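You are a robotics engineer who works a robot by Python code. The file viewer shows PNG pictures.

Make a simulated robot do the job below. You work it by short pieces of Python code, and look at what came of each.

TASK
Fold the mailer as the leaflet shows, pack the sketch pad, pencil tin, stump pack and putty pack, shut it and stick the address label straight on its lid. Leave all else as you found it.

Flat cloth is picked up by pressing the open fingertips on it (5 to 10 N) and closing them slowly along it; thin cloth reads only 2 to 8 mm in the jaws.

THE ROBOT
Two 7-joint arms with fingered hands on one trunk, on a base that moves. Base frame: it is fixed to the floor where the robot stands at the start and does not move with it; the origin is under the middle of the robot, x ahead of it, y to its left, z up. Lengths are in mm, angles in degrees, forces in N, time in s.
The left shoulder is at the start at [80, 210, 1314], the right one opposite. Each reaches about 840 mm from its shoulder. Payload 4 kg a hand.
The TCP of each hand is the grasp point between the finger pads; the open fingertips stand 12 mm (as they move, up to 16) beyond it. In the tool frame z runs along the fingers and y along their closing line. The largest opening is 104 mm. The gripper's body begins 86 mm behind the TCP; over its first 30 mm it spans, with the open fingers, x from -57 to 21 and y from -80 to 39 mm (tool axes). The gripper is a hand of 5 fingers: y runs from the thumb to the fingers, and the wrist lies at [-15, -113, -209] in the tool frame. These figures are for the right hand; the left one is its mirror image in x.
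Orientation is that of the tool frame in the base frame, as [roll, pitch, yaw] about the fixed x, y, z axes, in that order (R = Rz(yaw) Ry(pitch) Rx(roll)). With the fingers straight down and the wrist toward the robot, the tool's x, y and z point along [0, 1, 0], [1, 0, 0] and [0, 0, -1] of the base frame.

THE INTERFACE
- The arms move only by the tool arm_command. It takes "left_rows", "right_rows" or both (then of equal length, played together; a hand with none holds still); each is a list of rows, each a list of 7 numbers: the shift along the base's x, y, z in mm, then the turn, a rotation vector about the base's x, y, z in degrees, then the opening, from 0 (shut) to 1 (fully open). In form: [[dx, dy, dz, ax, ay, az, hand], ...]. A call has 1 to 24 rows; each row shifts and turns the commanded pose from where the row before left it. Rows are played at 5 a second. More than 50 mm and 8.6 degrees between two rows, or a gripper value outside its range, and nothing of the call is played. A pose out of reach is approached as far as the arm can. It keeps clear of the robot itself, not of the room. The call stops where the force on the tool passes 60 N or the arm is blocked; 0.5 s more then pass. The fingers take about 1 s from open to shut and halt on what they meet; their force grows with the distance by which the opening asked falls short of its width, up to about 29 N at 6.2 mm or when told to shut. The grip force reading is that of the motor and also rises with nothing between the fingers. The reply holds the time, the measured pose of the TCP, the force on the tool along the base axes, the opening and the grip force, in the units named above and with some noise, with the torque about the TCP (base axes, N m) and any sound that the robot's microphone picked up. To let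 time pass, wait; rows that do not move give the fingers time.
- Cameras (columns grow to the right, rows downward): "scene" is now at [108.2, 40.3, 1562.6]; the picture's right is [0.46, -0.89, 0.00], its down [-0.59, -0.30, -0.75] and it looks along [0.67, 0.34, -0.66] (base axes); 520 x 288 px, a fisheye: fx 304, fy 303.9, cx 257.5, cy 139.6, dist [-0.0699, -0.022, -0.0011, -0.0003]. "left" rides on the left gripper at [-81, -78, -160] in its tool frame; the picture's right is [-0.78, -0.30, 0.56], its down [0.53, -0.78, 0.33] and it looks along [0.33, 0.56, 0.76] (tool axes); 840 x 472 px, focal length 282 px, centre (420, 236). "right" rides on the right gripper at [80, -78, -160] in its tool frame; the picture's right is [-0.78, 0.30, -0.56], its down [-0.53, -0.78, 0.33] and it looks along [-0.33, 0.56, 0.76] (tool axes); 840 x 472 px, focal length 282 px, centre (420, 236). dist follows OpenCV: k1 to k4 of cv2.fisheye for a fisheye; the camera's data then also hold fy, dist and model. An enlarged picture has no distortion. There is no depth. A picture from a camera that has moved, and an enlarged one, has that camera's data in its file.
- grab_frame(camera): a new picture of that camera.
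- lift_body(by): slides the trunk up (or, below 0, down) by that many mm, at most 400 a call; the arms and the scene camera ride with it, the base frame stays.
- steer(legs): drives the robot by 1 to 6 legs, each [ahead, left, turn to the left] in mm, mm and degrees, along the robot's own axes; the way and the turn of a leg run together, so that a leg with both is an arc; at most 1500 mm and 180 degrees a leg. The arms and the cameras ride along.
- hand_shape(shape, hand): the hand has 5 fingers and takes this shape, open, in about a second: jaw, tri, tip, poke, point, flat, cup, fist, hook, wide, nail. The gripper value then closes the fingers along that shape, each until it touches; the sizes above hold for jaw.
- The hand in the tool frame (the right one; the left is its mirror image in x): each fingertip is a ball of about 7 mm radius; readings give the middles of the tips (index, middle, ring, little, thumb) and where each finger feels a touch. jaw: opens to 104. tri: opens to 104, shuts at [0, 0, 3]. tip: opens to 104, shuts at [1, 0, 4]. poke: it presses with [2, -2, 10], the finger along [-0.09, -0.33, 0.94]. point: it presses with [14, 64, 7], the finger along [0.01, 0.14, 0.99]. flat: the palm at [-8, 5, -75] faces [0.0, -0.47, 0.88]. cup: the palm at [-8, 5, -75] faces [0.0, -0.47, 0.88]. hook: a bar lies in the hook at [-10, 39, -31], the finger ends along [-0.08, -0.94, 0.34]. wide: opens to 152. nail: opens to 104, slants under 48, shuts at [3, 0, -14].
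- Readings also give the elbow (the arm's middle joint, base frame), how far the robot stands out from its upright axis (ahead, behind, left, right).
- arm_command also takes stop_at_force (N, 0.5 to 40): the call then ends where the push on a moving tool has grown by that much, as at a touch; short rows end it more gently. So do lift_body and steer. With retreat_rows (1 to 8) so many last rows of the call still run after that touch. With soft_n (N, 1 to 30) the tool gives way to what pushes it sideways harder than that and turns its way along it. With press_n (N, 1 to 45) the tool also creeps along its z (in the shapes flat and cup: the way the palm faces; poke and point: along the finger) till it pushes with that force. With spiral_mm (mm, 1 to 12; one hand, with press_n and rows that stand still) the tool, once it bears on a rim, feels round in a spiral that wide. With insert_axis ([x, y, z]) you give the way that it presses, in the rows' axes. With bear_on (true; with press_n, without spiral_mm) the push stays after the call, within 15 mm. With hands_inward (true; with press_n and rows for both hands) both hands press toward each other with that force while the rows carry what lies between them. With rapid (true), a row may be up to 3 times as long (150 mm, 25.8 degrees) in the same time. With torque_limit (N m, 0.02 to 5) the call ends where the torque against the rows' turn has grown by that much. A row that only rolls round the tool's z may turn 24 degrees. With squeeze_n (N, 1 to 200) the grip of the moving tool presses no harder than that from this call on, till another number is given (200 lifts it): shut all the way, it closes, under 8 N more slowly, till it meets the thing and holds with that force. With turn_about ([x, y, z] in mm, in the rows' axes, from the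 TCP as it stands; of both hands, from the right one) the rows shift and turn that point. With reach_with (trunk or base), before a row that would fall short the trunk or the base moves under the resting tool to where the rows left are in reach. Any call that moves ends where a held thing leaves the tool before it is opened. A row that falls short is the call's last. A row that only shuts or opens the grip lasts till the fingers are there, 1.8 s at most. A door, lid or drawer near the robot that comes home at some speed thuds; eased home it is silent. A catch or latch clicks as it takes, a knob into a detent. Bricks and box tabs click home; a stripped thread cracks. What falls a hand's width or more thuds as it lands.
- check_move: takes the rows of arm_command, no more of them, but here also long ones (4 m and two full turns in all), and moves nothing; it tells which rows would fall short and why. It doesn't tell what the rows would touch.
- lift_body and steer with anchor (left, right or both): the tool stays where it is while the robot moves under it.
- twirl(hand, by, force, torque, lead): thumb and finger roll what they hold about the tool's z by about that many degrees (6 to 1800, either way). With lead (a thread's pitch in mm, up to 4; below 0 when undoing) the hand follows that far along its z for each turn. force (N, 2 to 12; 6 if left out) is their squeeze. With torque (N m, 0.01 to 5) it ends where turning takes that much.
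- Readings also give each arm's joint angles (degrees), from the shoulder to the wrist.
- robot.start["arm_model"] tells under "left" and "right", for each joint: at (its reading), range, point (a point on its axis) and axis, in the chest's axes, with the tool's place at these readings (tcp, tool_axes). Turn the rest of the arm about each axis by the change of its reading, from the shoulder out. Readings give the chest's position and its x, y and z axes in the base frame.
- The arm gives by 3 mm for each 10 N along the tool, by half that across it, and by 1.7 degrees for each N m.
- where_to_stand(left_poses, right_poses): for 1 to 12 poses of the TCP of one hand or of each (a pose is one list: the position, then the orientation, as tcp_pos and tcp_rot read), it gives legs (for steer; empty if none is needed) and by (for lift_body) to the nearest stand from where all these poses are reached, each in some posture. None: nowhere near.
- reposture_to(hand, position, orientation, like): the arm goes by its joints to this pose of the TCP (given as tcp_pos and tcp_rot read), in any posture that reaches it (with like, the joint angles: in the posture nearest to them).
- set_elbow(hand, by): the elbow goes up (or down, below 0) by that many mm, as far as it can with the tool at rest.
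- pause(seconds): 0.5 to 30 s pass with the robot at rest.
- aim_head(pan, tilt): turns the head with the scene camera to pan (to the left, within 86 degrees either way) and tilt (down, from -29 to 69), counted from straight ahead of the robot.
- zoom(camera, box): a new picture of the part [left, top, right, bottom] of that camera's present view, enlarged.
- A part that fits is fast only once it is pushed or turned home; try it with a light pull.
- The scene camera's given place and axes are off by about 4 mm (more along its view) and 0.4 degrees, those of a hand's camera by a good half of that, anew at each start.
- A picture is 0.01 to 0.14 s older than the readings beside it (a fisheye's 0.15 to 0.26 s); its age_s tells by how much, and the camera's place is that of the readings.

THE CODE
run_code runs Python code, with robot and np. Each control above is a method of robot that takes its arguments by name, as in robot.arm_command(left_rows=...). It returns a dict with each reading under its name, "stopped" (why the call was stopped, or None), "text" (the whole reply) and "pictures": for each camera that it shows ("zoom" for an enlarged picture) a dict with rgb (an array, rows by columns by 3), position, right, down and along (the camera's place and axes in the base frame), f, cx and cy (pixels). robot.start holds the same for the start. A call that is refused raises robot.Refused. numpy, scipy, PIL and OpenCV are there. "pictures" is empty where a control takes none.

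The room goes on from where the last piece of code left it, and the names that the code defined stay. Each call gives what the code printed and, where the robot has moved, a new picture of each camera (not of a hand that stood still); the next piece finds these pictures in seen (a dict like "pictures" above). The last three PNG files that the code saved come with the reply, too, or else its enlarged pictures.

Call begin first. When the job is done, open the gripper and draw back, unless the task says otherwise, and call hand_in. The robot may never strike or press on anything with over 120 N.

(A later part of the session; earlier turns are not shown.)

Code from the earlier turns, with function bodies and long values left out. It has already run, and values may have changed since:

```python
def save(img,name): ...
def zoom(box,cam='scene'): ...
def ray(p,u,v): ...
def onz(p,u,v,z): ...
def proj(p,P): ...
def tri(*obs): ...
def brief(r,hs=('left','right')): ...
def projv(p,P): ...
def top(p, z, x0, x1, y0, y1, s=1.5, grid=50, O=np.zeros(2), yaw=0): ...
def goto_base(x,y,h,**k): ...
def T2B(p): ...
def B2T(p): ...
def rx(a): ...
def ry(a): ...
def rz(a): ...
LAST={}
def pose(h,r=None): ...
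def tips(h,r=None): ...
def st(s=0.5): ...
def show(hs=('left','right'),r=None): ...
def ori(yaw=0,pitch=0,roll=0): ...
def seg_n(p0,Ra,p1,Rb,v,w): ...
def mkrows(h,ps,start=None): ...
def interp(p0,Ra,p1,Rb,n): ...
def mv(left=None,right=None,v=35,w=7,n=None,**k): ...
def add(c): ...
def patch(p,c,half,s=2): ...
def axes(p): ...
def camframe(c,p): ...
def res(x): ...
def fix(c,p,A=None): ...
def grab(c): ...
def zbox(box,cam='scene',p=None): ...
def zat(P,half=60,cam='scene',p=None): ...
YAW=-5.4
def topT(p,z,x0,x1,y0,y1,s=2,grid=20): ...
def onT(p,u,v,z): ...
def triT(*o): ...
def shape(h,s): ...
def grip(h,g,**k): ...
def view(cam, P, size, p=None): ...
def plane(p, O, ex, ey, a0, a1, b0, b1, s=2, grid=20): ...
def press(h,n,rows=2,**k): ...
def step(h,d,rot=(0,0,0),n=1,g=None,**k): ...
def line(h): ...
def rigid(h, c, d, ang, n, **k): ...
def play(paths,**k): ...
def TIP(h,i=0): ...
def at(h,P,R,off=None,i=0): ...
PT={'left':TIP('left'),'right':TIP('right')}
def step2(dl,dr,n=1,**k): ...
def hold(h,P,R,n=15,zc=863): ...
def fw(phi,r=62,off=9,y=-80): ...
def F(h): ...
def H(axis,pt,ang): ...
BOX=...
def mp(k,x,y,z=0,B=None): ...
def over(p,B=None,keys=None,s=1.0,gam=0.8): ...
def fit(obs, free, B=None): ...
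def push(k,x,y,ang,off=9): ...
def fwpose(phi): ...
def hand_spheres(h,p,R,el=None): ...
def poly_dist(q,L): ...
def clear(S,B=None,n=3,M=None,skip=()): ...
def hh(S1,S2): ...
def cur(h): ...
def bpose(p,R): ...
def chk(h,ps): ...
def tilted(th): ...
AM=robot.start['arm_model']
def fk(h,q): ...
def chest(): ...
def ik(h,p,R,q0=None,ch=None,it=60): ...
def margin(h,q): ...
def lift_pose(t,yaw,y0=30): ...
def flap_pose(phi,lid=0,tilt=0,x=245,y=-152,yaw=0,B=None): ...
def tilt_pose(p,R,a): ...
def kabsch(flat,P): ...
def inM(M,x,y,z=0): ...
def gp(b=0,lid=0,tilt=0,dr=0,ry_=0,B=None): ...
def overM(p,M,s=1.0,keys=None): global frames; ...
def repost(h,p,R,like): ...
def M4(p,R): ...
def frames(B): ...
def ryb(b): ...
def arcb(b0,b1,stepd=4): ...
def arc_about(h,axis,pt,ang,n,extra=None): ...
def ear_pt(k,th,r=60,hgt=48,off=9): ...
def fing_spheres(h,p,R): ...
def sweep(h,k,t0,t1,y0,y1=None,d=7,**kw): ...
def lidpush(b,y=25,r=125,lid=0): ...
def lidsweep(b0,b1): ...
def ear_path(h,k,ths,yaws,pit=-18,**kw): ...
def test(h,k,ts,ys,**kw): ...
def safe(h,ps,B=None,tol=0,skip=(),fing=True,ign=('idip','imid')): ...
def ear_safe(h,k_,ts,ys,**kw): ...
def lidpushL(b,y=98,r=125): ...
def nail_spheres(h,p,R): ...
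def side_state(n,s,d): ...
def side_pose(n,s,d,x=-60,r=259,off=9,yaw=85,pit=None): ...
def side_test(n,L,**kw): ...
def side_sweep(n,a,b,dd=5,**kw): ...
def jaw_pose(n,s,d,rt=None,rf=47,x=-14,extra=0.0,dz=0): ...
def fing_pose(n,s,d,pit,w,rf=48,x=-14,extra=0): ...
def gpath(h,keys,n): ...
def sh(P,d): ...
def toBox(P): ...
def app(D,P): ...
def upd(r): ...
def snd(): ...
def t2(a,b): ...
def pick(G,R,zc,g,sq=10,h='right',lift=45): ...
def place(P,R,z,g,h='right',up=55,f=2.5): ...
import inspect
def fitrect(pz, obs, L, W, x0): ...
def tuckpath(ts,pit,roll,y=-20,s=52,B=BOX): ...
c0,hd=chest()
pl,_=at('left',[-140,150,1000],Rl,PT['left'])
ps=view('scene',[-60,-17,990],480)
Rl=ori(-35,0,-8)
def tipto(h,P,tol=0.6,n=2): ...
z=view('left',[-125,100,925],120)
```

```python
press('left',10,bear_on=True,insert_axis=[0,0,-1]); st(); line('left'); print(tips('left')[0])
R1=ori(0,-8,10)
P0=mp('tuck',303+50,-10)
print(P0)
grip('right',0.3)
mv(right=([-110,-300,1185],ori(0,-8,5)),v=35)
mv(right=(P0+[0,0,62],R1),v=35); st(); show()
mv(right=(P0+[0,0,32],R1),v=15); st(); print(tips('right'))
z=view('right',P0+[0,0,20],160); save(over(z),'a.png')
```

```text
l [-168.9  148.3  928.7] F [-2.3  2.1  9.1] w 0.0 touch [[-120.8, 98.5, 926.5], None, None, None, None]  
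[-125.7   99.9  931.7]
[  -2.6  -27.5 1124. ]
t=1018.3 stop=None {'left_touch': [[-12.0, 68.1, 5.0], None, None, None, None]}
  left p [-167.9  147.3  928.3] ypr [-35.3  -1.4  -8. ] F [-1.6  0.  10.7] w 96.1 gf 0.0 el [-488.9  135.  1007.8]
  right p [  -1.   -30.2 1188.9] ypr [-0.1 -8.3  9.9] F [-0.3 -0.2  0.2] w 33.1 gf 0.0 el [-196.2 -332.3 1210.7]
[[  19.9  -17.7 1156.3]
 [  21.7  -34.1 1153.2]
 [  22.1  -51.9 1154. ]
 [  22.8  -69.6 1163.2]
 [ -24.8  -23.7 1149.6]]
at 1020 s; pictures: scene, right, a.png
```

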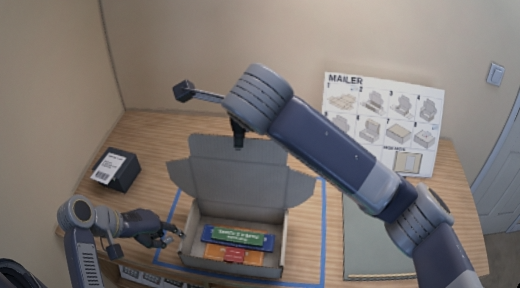

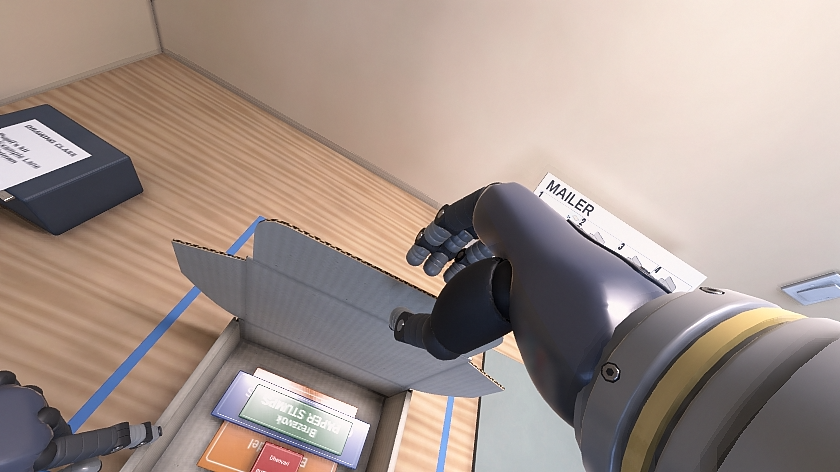

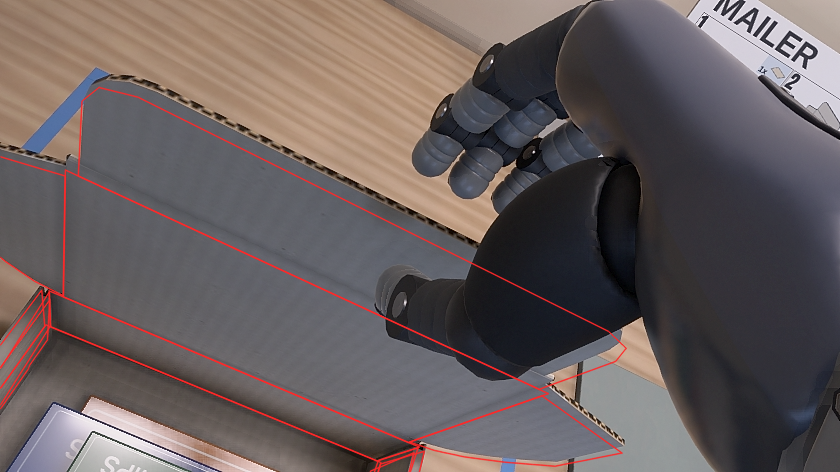

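```python
mv(right=(P0+[3,0,2],R1),v=8,stop_at_force=2); line('right')
grip('right',0,squeeze_n=12); st(); line('right'); print(tips('right')); show()
z=view('right',P0+[0,0,-20],200); save(over(z),'a.png')
pl=grab('left'); save(over(pl),'b.png')
```

```text
r [   0.7  -28.6 1124.3] F [-0.7 -0.4  1.2] w 33.1 touch None  
r [   0.8  -28.6 1124.6] F [ 0.1 -0.9 -0.5] w 0.5 touch [[-0.9, -21.1, 1123.0], [-0.8, -39.5, 1120.3], [-0.8, -56.0, 1119.9], [-0.3, -73.0, 1129.4], [-4.0, -28.3, 1120.5]]  
[[   3.4  -21.6 1123.7]
 [   6.   -39.1 1120.4]
 [   5.2  -56.5 1119. ]
 [   4.6  -73.2 1129.5]
 [  -8.2  -28.2 1120.7]]
t=1023.9 stop=None {'left_touch': [[-11.8, 67.9, 5.0], None, None, None, None], 'right_touch': [[7.1, -1.9, 2.6], [-11.4, -2.3, 2.1], [-27.8, -2.5, -0.3], [-43.0, -0.8, -12.4], [-0.3, -5.3, 3.4]]}
  left p [-167.8  147.3  928.4] ypr [-35.1  -1.4  -8. ] F [ 1.3 -1.1  9.3] w 95.9 gf 0.0 el [-488.4  136.4 1005.8]
  right p [   0.8  -28.6 1124.6] ypr [ 0.5 -8.2  9.7] F [ 0.1 -0.9 -0.5] w 0.5 gf 12.5 el [-212.2 -342.2 1178.5]
at 1024 s; pictures: scene, right, a.png, b.png
```

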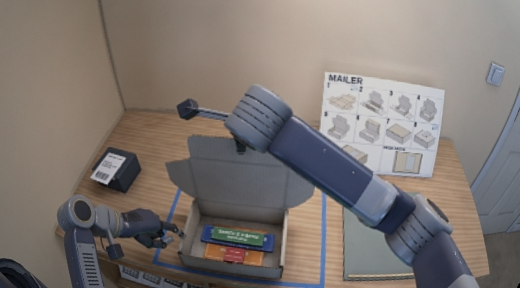

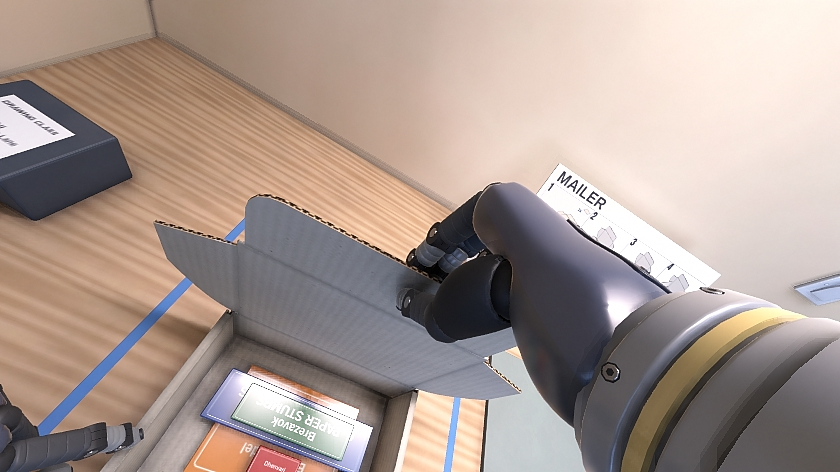

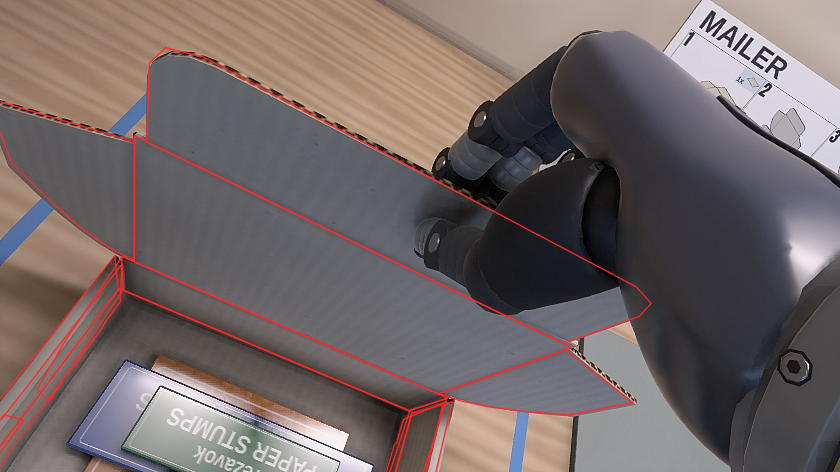

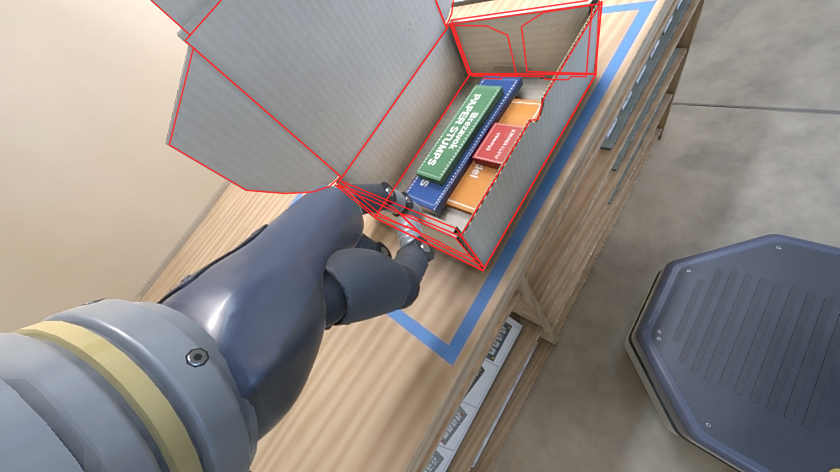

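```python
grip('right',0,squeeze_n=20); st()
offp=np.array([-0.3,-3.7,3.4]); p0,Rr=pose('right'); C0=p0+Rr@offp; print(C0)
s_=C0[2]-mp('lid',303,0)[2]; yb=C0[1]+17.5
def tp(t,pit,lid=0): return at('right',mp('tuck',303+s_,yb,0,dict(BOX,tuck=t,lid=lid)),ori(0,pit,10),offp)
ps=[tp(t,-8-0.9*t) for t in np.linspace(0,50,13)[1:]]
safe('right',ps,skip=('tuck',))
play({'right':ps+ps[-1:]},stop_at_force=12); st(); line('right'); line('left')
z=view('right',mp('lid',303,0),260); save(over(z,dict(BOX,tuck=50)),'a.png')
ps_=view('scene',[-30,-17,1040],360); save(over(ps_,dict(BOX,tuck=50),s=1.5),'b.png')
```

```text
[  -2.5  -28.5 1120.7]
clear (91, 'cam', 'cam')
STOP: stopped in row 12 (right hand): the force on the tool changed by as much as was asked; the
r [ -37.1  -28.1 1121.6] F [-1.1 -1.4  3.1] w 0.0 touch [[-36.9, -22.7, 1121.0], [-35.8, -37.8, 1119.3], [-34.9, -55.7, 1118.0], [-38.4, -72.6, 1126.7], [-37.4, -27.6, 1116.0]]  
l [-166.6  146.7  928. ] F [ 1.   0.4 10.9] w 96.1 touch [[-117.6, 97.6, 926.6], None, None, None, None]
at 1028 s; pictures: scene, right, a.png, b.png
```

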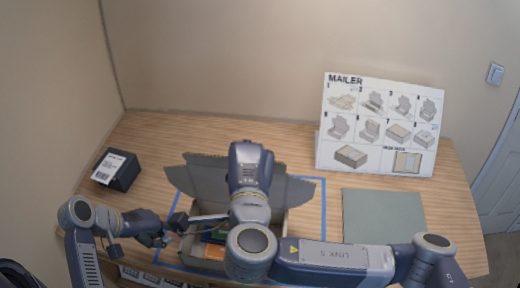

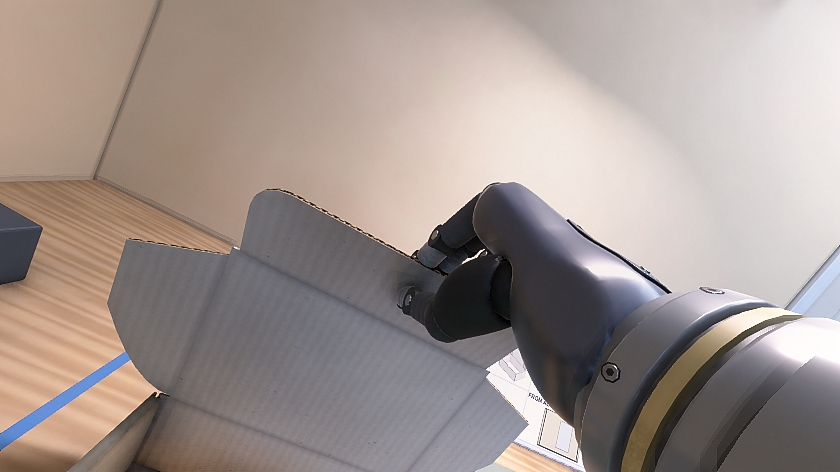

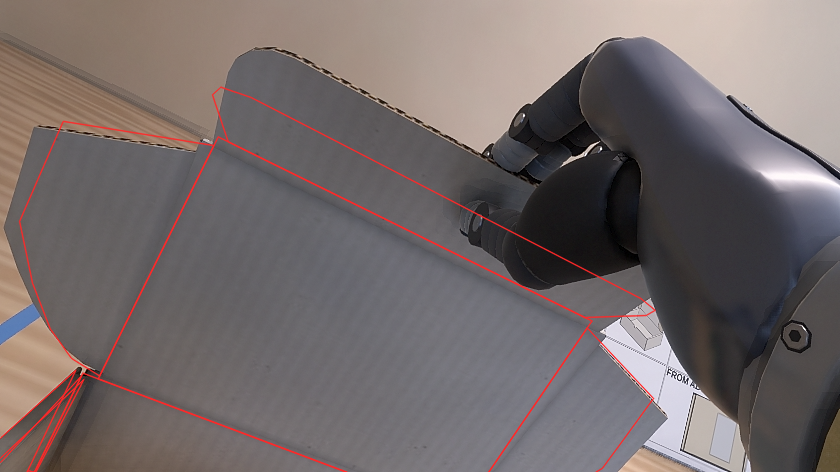

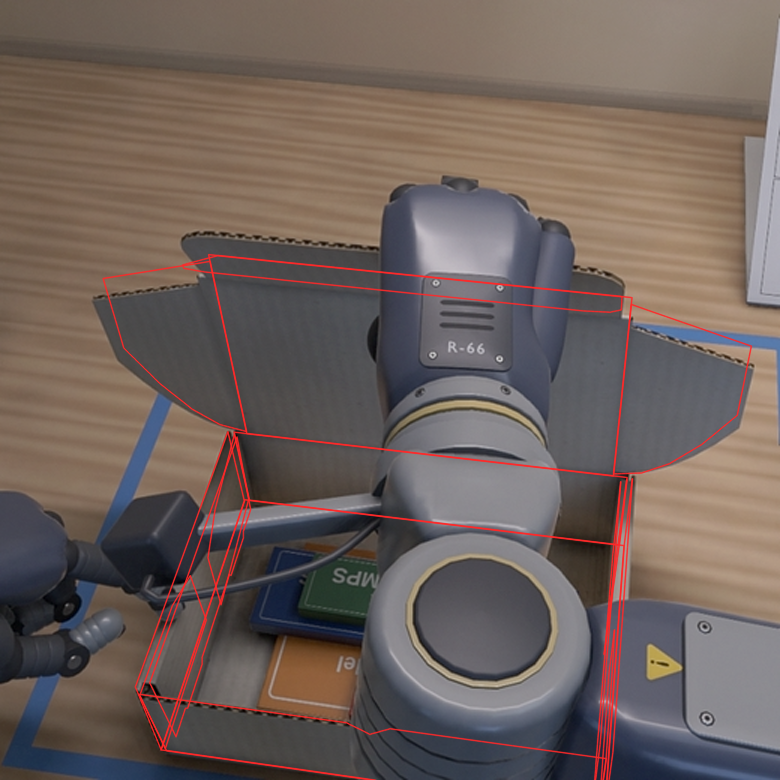

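```python
B=dict(BOX)
fit([(ps_,93/1.5,298/1.5,'dl',276,173),(ps_,754/1.5,367/1.5,'dr',276,-173),(z,36,127,'dl',276,173),(z,5,229,'dl',219,173),(z,667,417,'dr',276,-173),(z,262,48,'tuck',372,88),(ps_,196/1.5,235/1.5,'tuck',372,88)],['lid','tuck'],B)
save(over(z,B),'a.png'); show(); print(LAST['right_torque'] if 'right_torque' in LAST else LAST.keys())
p0,Rr=pose('right'); C=p0+Rr@offp; print(C, np.linalg.inv(frames(B)['tuck'])@np.append(C,1))
```

```text
{'lid': 6.4, 'tuck': 21.4} res [-0.  -0.2 -2.2  0.3 -1.9  2.  -1.9 -0.4 -4.4  1.9 11.8 10.4  3.7  4.4]
t=1028.5 stop=None {'left_touch': [[-11.3, 68.3, 4.8], None, None, None, None], 'right_touch': [[5.2, -0.2, 1.6], [-10.0, -1.0, 0.7], [-27.8, -1.7, -1.2], [-42.9, 1.8, -12.8], [-0.1, -4.2, 3.7]]}
  left p [-166.6  146.7  928. ] ypr [-35.2  -1.5  -8. ] F [ 1.   0.4 10.9] w 96.1 gf 0.0 el [-490.1  136.7 1008.1]
  right p [ -37.1  -28.1 1121.6] ypr [  1.8 -46.3   9.6] F [-1.1 -1.4  3.1] w 0.0 gf 19.9 el [-243.2 -380.5 1128.1]
[-0.2, 0.22, 0.3]
[ -37.2  -27.9 1116.6] [349.4 -10.4  -4.7   1. ]
at 1028 s; pictures: a.png
```

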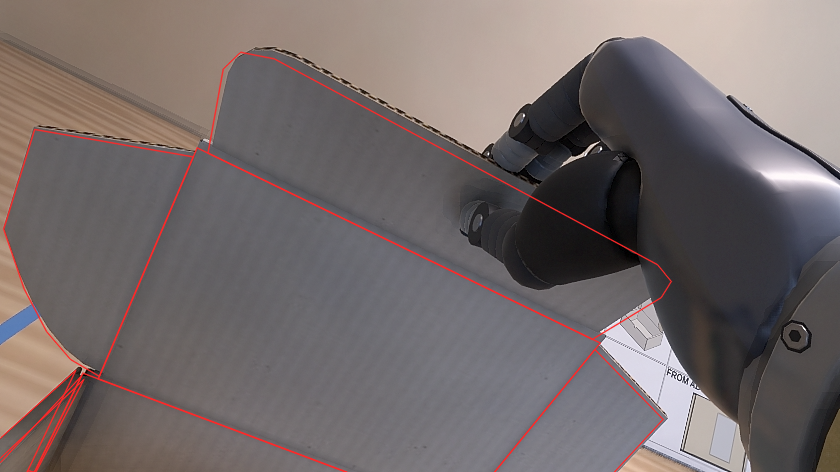

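```python
P,R=tp(50,-56)
mv(right=(P,R),v=2,w=1.5,stop_at_force=22); st(); line('right'); line('left'); print(LAST['right_torque'])
z=view('right',mp('lid',303,0),260); save(over(z,dict(BOX,tuck=50)),'a.png')
```

```text
r [ -41.2  -29.2 1112. ] F [-2.  -0.5 10.2] w 0.0 touch [[-40.7, -23.5, 1110.2], [-38.3, -39.5, 1108.7], [-38.0, -56.6, 1107.7], [-44.0, -74.9, 1115.6], [-41.1, -29.3, 1107.6]]  
l [-167.1  147.6  927.7] F [ 2.7 -0.9 10.5] w 96.1 touch [[-117.8, 99.2, 926.1], None, None, None, None]  
[-0.35, 0.03, 0.25]
at 1031 s; pictures: scene, right, a.png
```

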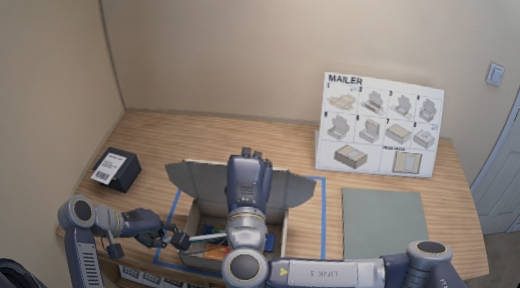

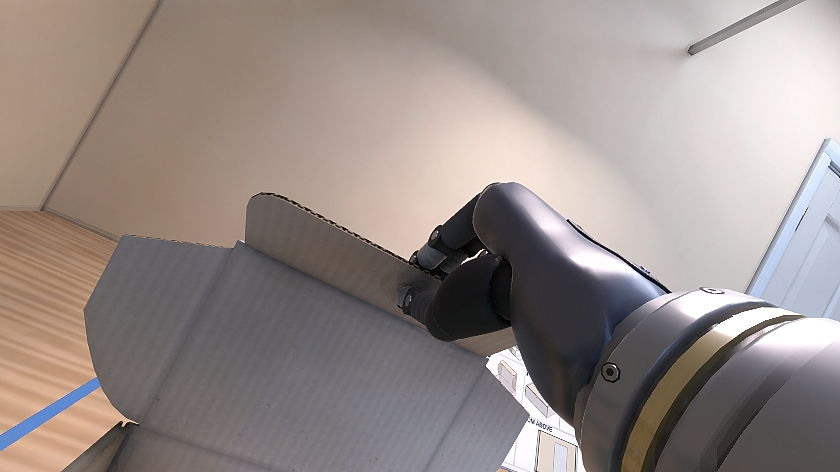

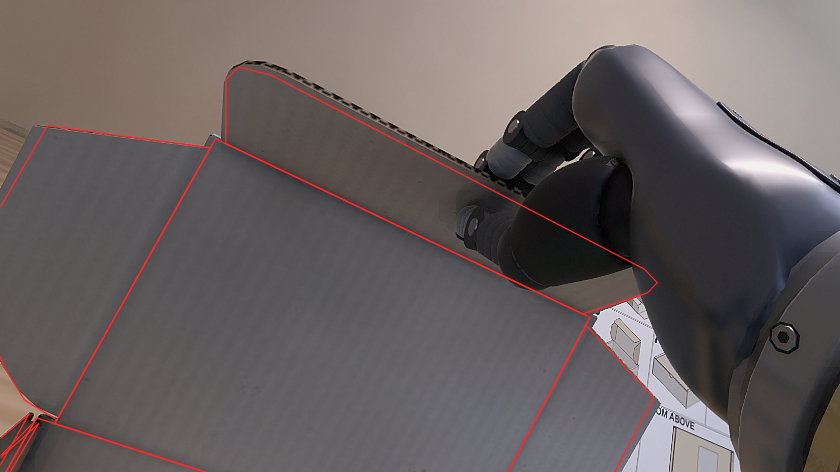

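```python
ts=np.linspace(50,88,11)[1:]
ps=[tp(t,-56-(t-50)*0.5) for t in ts]
safe('right',ps,skip=('tuck',))
play({'right':ps+ps[-1:]},stop_at_force=15); st(); line('right'); line('left'); print(LAST['right_torque'])
p0,Rr=pose('right'); C=p0+Rr@offp; print(C)
z=view('right',mp('lid',303,0),280); save(over(z,dict(BOX,tuck=90)),'a.png')
pl=grab('left'); save(over(pl,dict(BOX,tuck=90)),'b.png')
```

```text
clear (79, 'cam', 'cam')
r [ -52.9  -27.2 1081.2] F [-1.3 -0.  11.3] w 0.0 touch [[-49.5, -20.8, 1079.2], [-41.7, -40.1, 1080.5], [-46.8, -54.8, 1080.0], [-56.9, -71.6, 1079.9], [-53.1, -27.2, 1076.6]]  
l [-167.4  147.8  927.8] F [ 2.  -0.4 10.8] w 0.0 touch [[-118.4, 99.3, 925.7], None, None, None, None]  
[-0.38, -0.31, 0.02]
[ -50.5  -26.9 1076.8]
at 1034 s; pictures: scene, right, left, a.png, b.png
```

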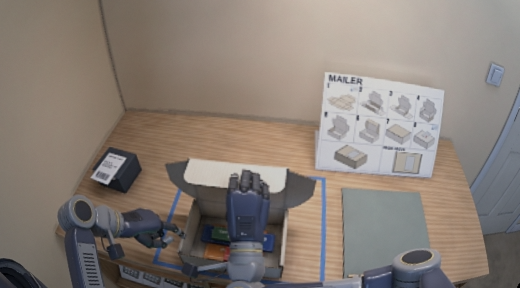

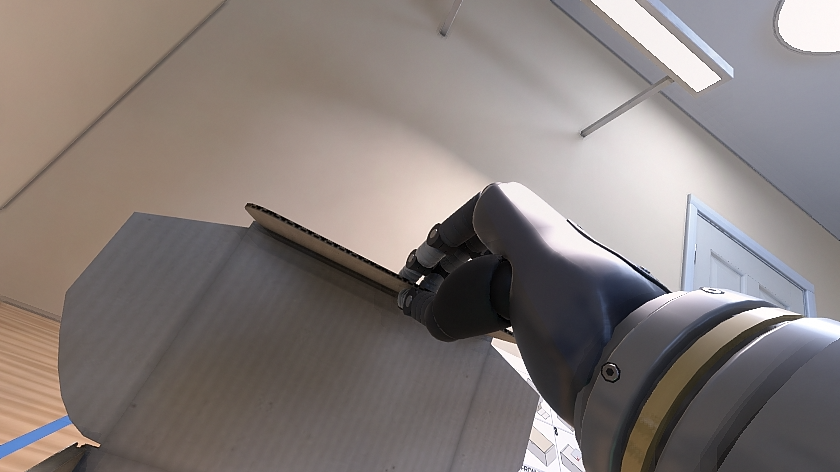

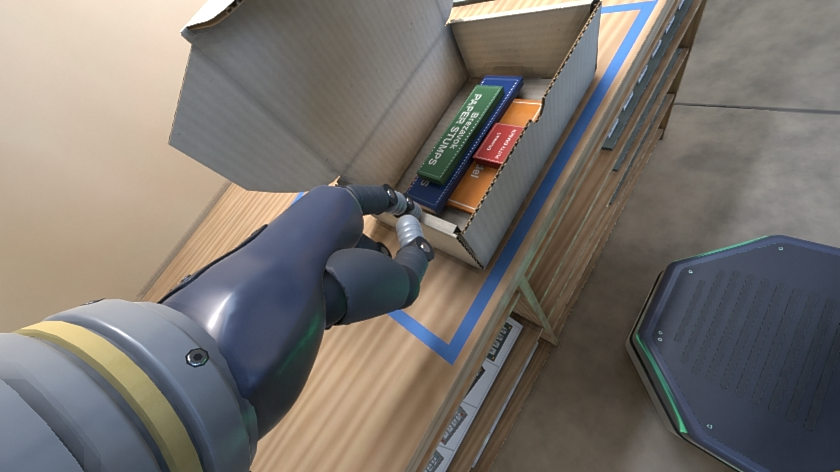

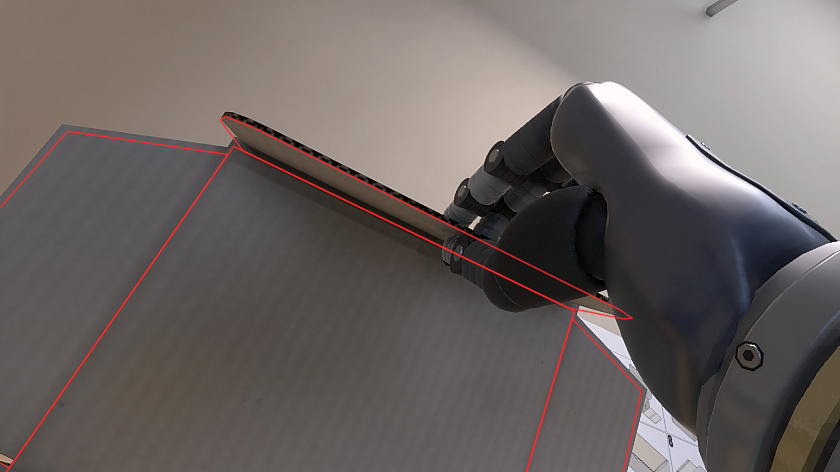

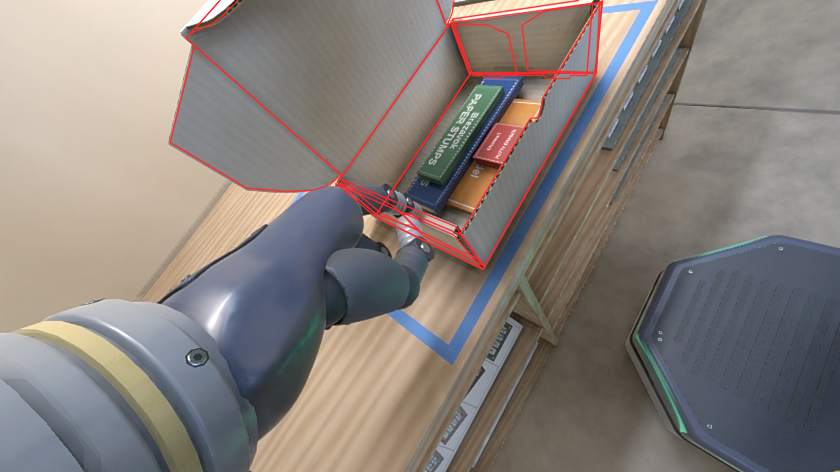

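```python
ps=[tp(t,-76-(t-88)) for t in (91,94,94)]
play({'right':ps},stop_at_force=15); st(); line('right')
ps=[tp(t,-80+(94-t)*0.45) for t in np.linspace(94,72,7)[1:]]
play({'right':ps+ps[-1:]}); st(); line('right'); print(LAST['right_torque'])
grip('right',0.35); st(); line('right')
p0,Rr=pose('right'); mv(right=(p0-Rr[:,2]*45,None),v=12); st(); show()
z=view('right',mp('lid',303,0),280); save(over(z,dict(BOX,tuck=60)),'a.png')
ps_=view('scene',[-30,-17,1040],360); save(over(ps_,dict(BOX,tuck=60),s=1.5),'b.png')
```

```text
r [ -51.6  -29.9 1074. ] F [-1.2  1.5 11.6] w 0.0 touch [[-47.8, -23.2, 1073.9], [-44.9, -38.3, 1073.3], [-44.4, -58.8, 1073.3], [-55.5, -74.3, 1071.4], [-51.5, -29.0, 1070.2]]  
r [ -47.5  -28.9 1090.1] F [-1.1 -2.   2.3] w 0.0 touch [[-45.5, -22.6, 1087.7], [-41.8, -37.7, 1087.7], [-43.4, -57.1, 1087.4], [-51.0, -73.6, 1088.6], [-47.1, -28.7, 1085.2]]  
[-0.2, -0.01, 0.08]
r [ -46.9  -27.6 1088.2] F [ 0.1  0.6 -0.2] w 35.8 touch None  
t=1041.7 stop=None {'left_touch': [[-11.1, 68.5, 5.2], None, None, None, None]}
  left p [-167.1  148.6  927. ] ypr [-35.2  -1.3  -7.9] F [-1.1 -0.4  8.5] w 96.0 gf 0.1 el [-492.   133.9 1007.2]
  right p [ -88.1  -37.6 1104.3] ypr [ -0.9 -69.3  10.8] F [ 0.4  0.4 -0.5] w 35.8 gf 0.0 el [-264.6 -384.1 1103.2]
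at 1042 s; pictures: scene, right, left, a.png, b.png
```

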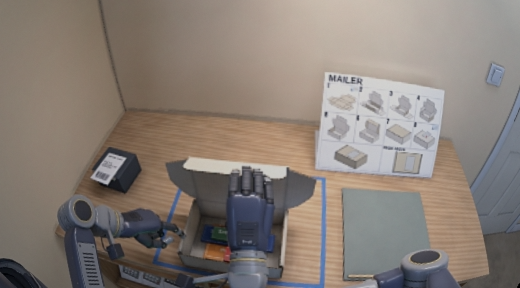

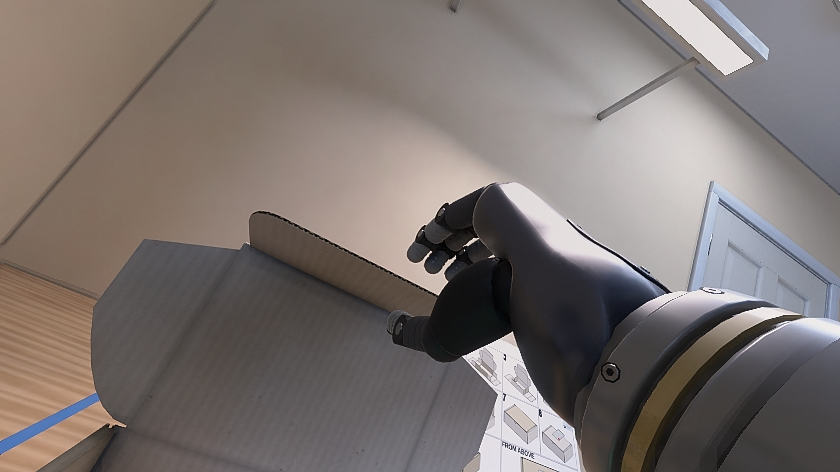

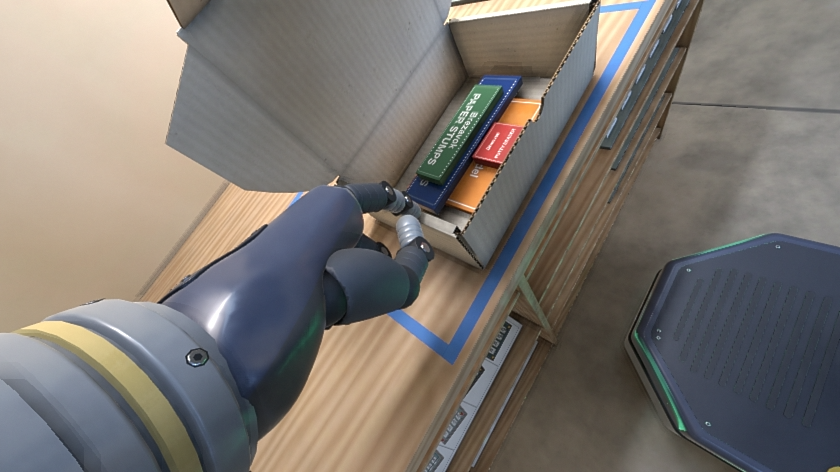

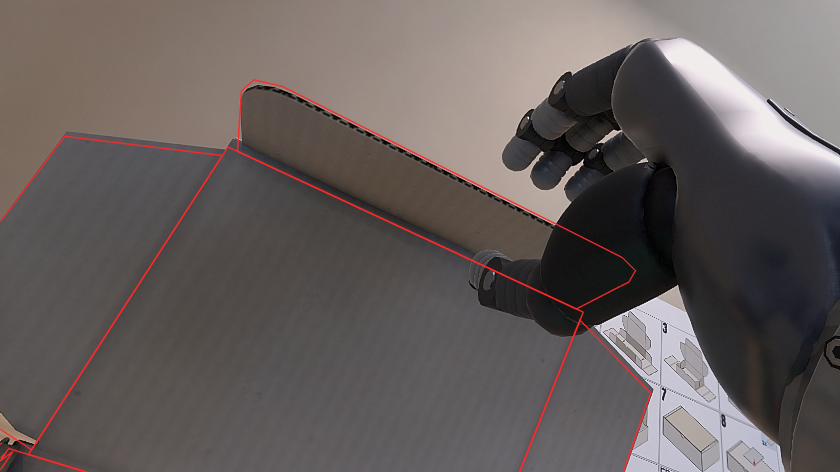

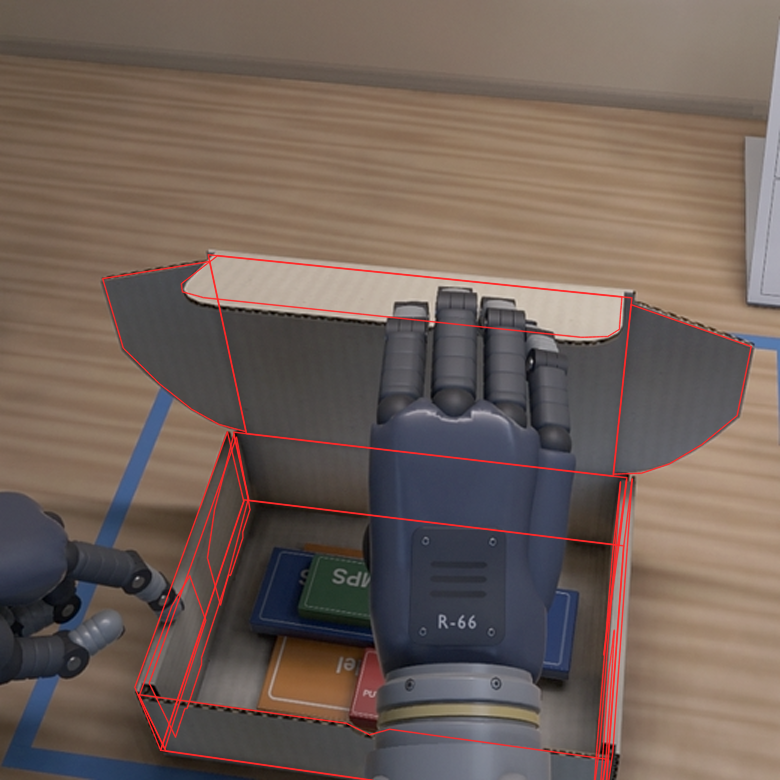

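```python
BOX['tuck']=64
mv(right=([-130,-200,1120],ori(0,-40,35)),v=35)
shape('right','point')
Rd=ori(0,0,65)
mv(right=at('right',[-40,-290,1020],Rd,PT['right']),v=35)
def dp(h,a,lid=0,X=200,L=42,gap=8.5,R=None):
    s=1 if h=='left' else -1; n='dl' if s>0 else 'dr'; b=dict(BOX,lid=lid); b[n]=a
    return at(h,mp(n,X,s*(109+L),-gap,b),R if R is not None else ori(0,0,-s*65),PT[h]),b
for a,l in [(0,0),(20,10),(45,15),(70,10),(95,0),(122,-5)]:
    (P,R),b=dp('right',a,l); q,e,el=ik('right',P,R); print(a,P+R@PT['right'],round(e),clear(hand_spheres('right',P,R,el)+fing_spheres('right',P,R)[3:],b))
mv(right=at('right',[18,-230,990],Rd,PT['right']),v=25)
mv(right=at('right',[16,-168.5,971],Rd,PT['right']),v=15); st(); print(tips('right')[0]); line('right')
z=view('right',[-20,-150,980],220); save(over(z),'a.png')
```

```text
0 [   4.5 -168.5  970.9] 0 [(9, 'ipip', 'dr'), (59, 'th', 'lid'), (68, 'cur', 'sr')]
20 [ -18.8 -168.9  969.3] 0 [(5, 'th', 'dr'), (64, 'th', 'lid'), (68, 'cur', 'sr')]
45 [ -39.6 -162.2  963.5] 0 [(5, 'th', 'dr'), (59, 'cur', 'sr'), (65, 'cur', 'ir')]
70 [ -48.5 -148.9  964.3] 0 [(15, 'th', 'dr'), (48, 'cur', 'sr'), (54, 'cur', 'ir')]
95 [ -46.5 -131.3  971.4] 0 [(26, 'th', 'dr'), (40, 'cur', 'sr'), (44, 'cur', 'ir')]
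122 [ -39.6 -111.5  974.6] 0 [(28, 'cur', 'sr'), (32, 'cur', 'ir'), (36, 'th', 'dr')]
[  18.2 -169.1  969.3]
r [ -43.9 -174.6  956.7] F [ 1.4  0.2 -0.3] w 96.1 touch None
at 1051 s; pictures: scene, right, a.png
```

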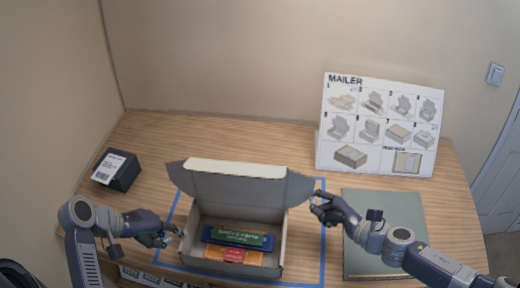

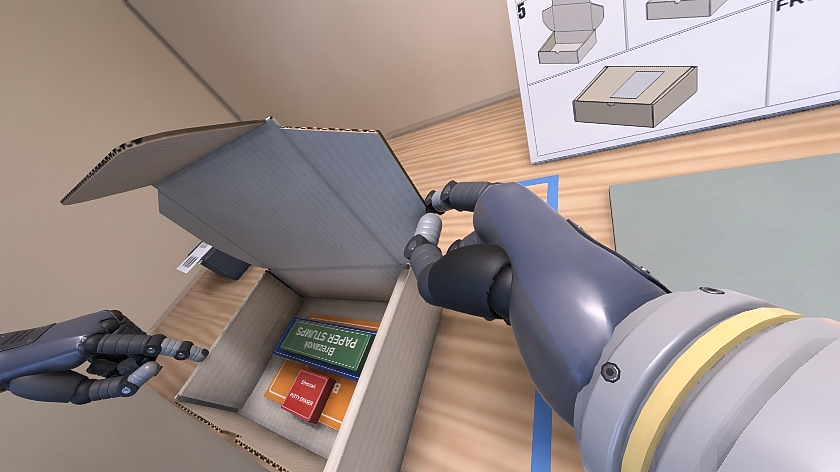

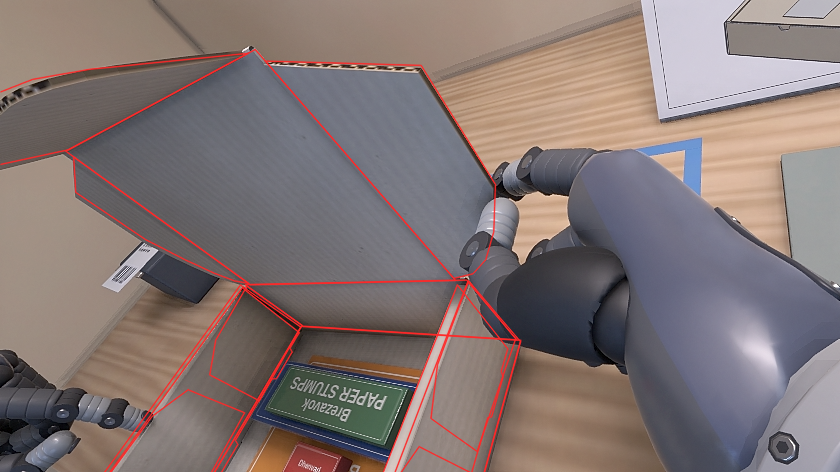

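```python
ps=[dp('right',a,l)[0] for a,l in [(0,0),(5,2),(10,4),(15,7),(20,10),(26,12),(32,14),(38,15),(45,15),(45,15)]]
play({'right':ps},stop_at_force=10); st(); line('right'); line('left'); print(tips('right')[0])
b=dp('right',45,15)[1]
z=view('right',[-30,-130,1000],280); save(over(z,b),'a.png')
```

```text
r [-100.2 -171.2  951.3] F [ 2.3 -2.1  0.4] w 0.0 touch [[-42.8, -162.1, 963.9], None, None, None, None]  
l [-167.3  146.5  928.4] F [-1.4  0.6 10. ] w 95.9 touch [[-118.2, 98.2, 927.1], None, None, None, None]  
[ -37.3 -165.2  964.2]
at 1055 s; pictures: scene, right, a.png
```

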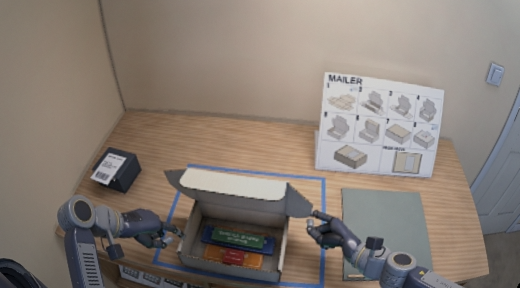

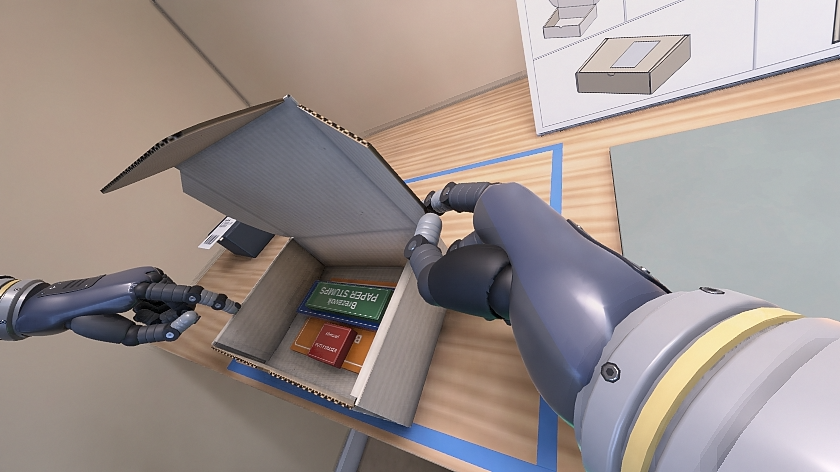

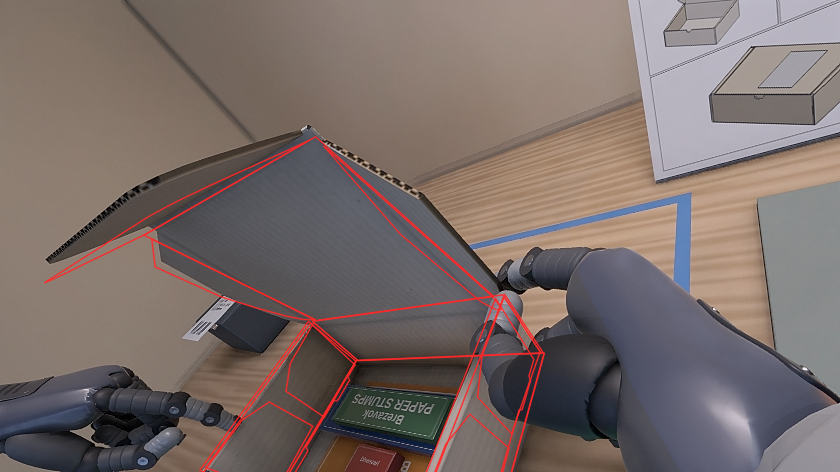

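```python
b=dict(BOX,lid=13,dr=38)
ps_=view('scene',[-60,-17,980],420); save(over(ps_,b,s=1.6),'b.png')
pl=grab('left'); save(over(pl,b,s=1.3),'c.png')
```

```text
at 1055 s; pictures: b.png, c.png
```

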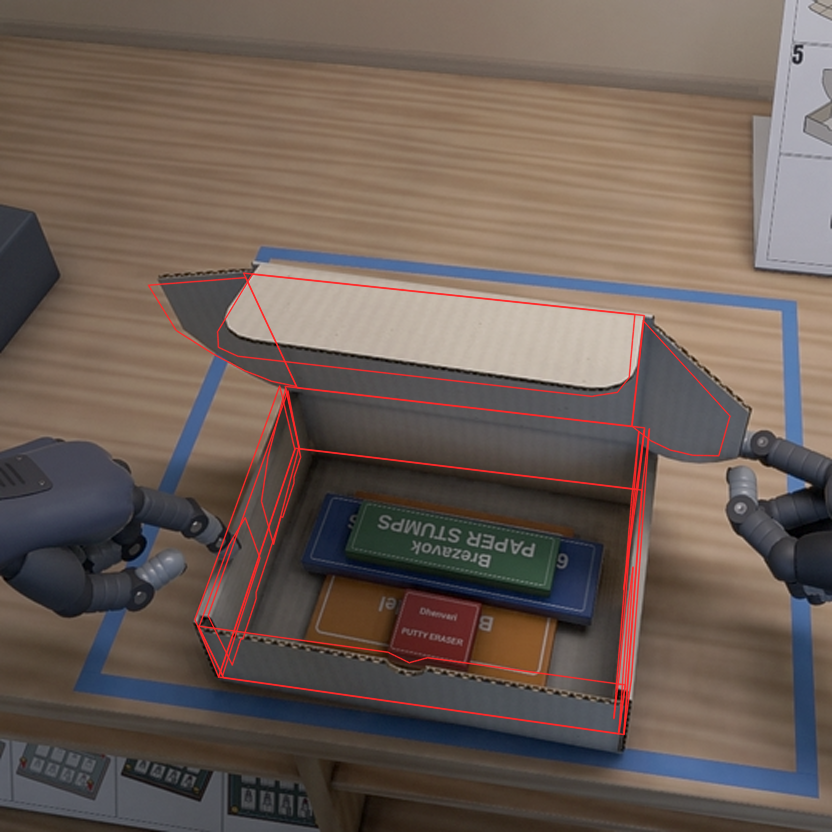

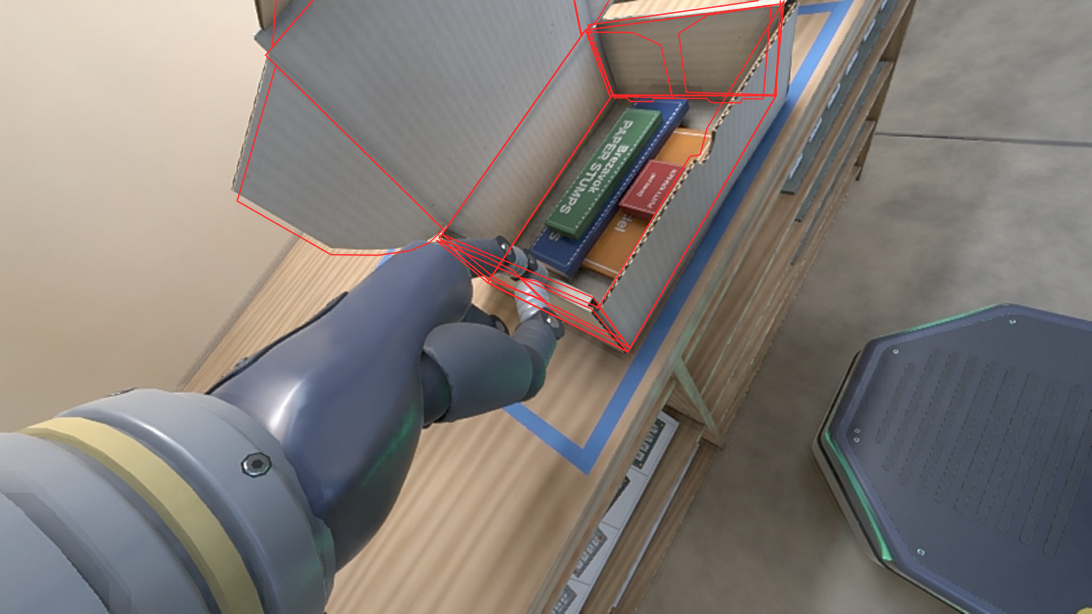

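```python
press('left',19,bear_on=True,insert_axis=[0,0,-1]); st(); line('left'); line('right')
s=1/1.6
obs=[(ps_,160*s,276*s,'dl',276,173),(ps_,751*s,408*s,'dr',276,-173),(ps_,200*s,628*s,'f',-152,118),(ps_,626*s,703*s,'f',-152,-118),(ps_,222*s,679*s,'f',-80,118),(ps_,621*s,751*s,'f',-80,-118),
 (pl,233/1.3,187/1.3,'dl',276,173),(pl,786/1.3,4/1.3,'f',-152,-118),(pl,599/1.3,309/1.3,'f',-152,118),(z,419,193,'dr',276,-173)]
fit(obs,['x','y','yaw','lid','dr'],b)
save(over(ps_,b,s=1.6),'b.png')
print(np.linalg.inv(frames(b)['dr'])@np.append(tips('right')[0],1))
```

```text
l [-168.8  147.4  927.2] F [-2.4  2.4 16.8] w 0.0 touch [[-120.0, 98.9, 925.9], None, None, None, None]  
r [-101.5 -170.6  951.3] F [ 1.6 -2.9 -0.1] w 96.2 touch [[-43.4, -162.5, 962.4], None, None, None, None]  
{'x': -88.9, 'y': -20.0, 'yaw': -1.6, 'lid': 9.7, 'dr': 33.8} res [-0.3 -1.8 -5.9  0.4 -1.4 -0.8 -1.5 -3.   0.5 -0.7 -2.4 -3.1  2.   1.6  7.5 -3.6  0.5 -1.8  2.3 -0.3]
[ 196.5 -147.8   -3.     1. ]
at 1056 s; pictures: scene, right, left, b.png
```

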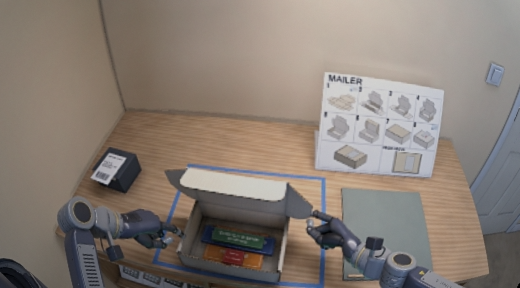

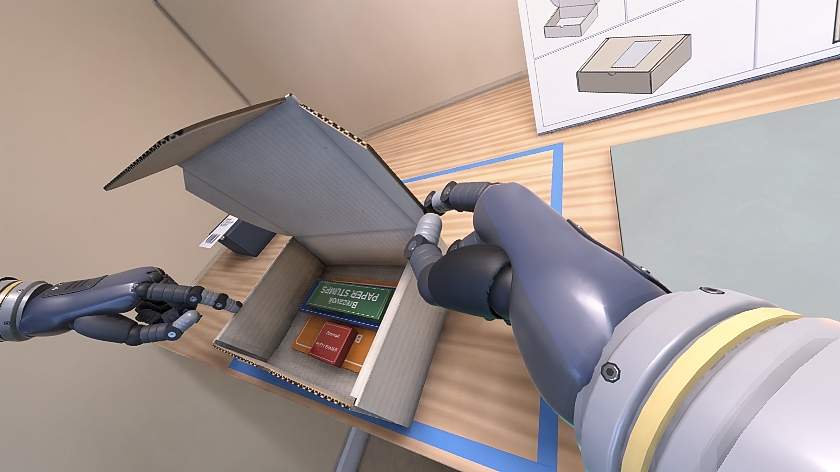

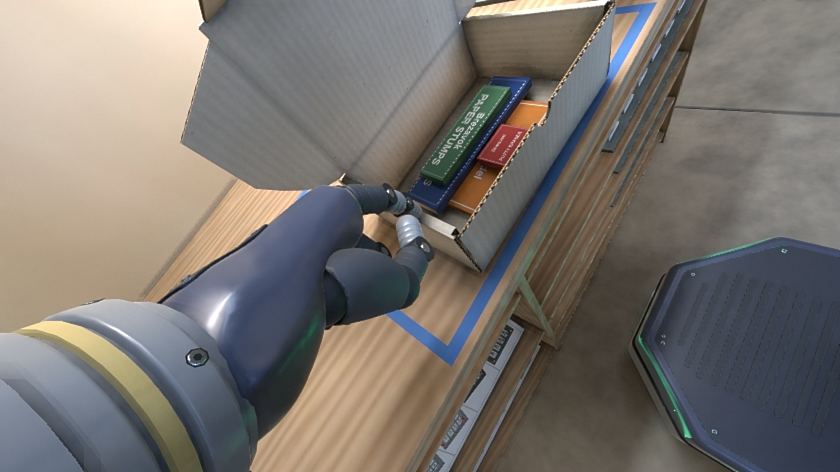

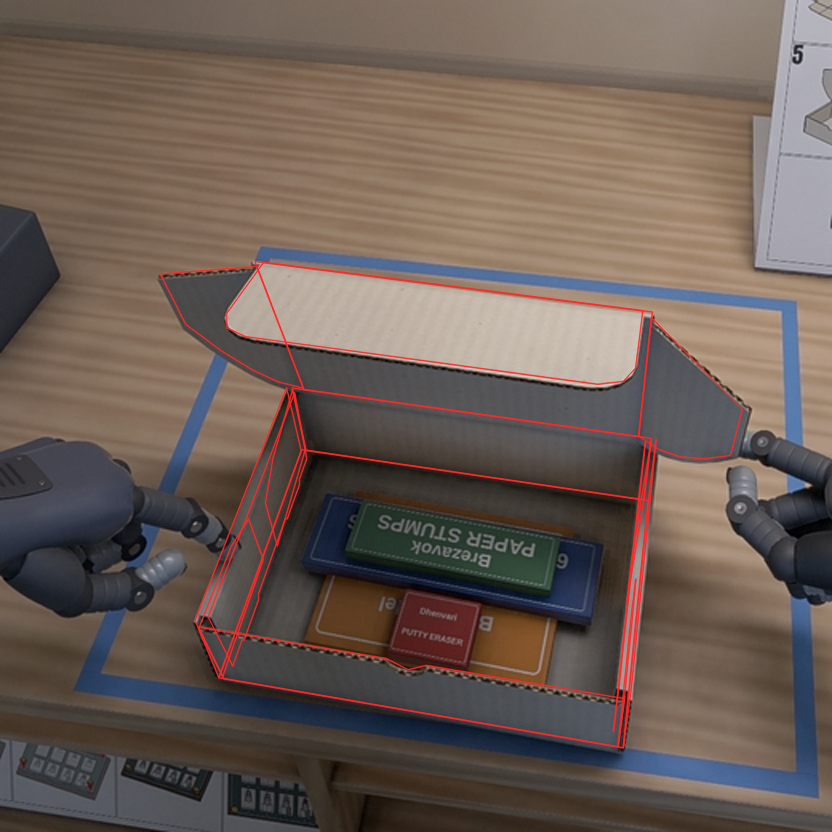

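```python
for k_ in ('x','y','yaw'): BOX[k_]=b[k_]
ps=[dp('right',a,l,X=199,L=41)[0] for a,l in [(36,10),(44,10),(52,9),(60,8),(68,7),(76,5),(84,3),(90,2),(90,2)]]
play({'right':ps},stop_at_force=10); st(); line('right'); line('left'); print(tips('right')[0])
b=dp('right',88,2)[1]
z=view('right',[-30,-110,1000],280); save(over(z,b),'a.png')
ps_=view('scene',[-60,-17,980],420); save(over(ps_,b,s=1.6),'b.png')
```

```text
r [-118.3 -146.2  956.2] F [-0.1 -3.9 -1.6] w 96.2 touch [[-50.0, -133.3, 971.1], None, None, None, None]  
l [-168.4  147.6  926.3] F [-2.1  3.2 20.4] w 0.0 touch [[-119.2, 98.6, 926.3], None, None, None, None]  
[ -55.2 -140.2  968.7]
at 1059 s; pictures: scene, right, a.png, b.png
```

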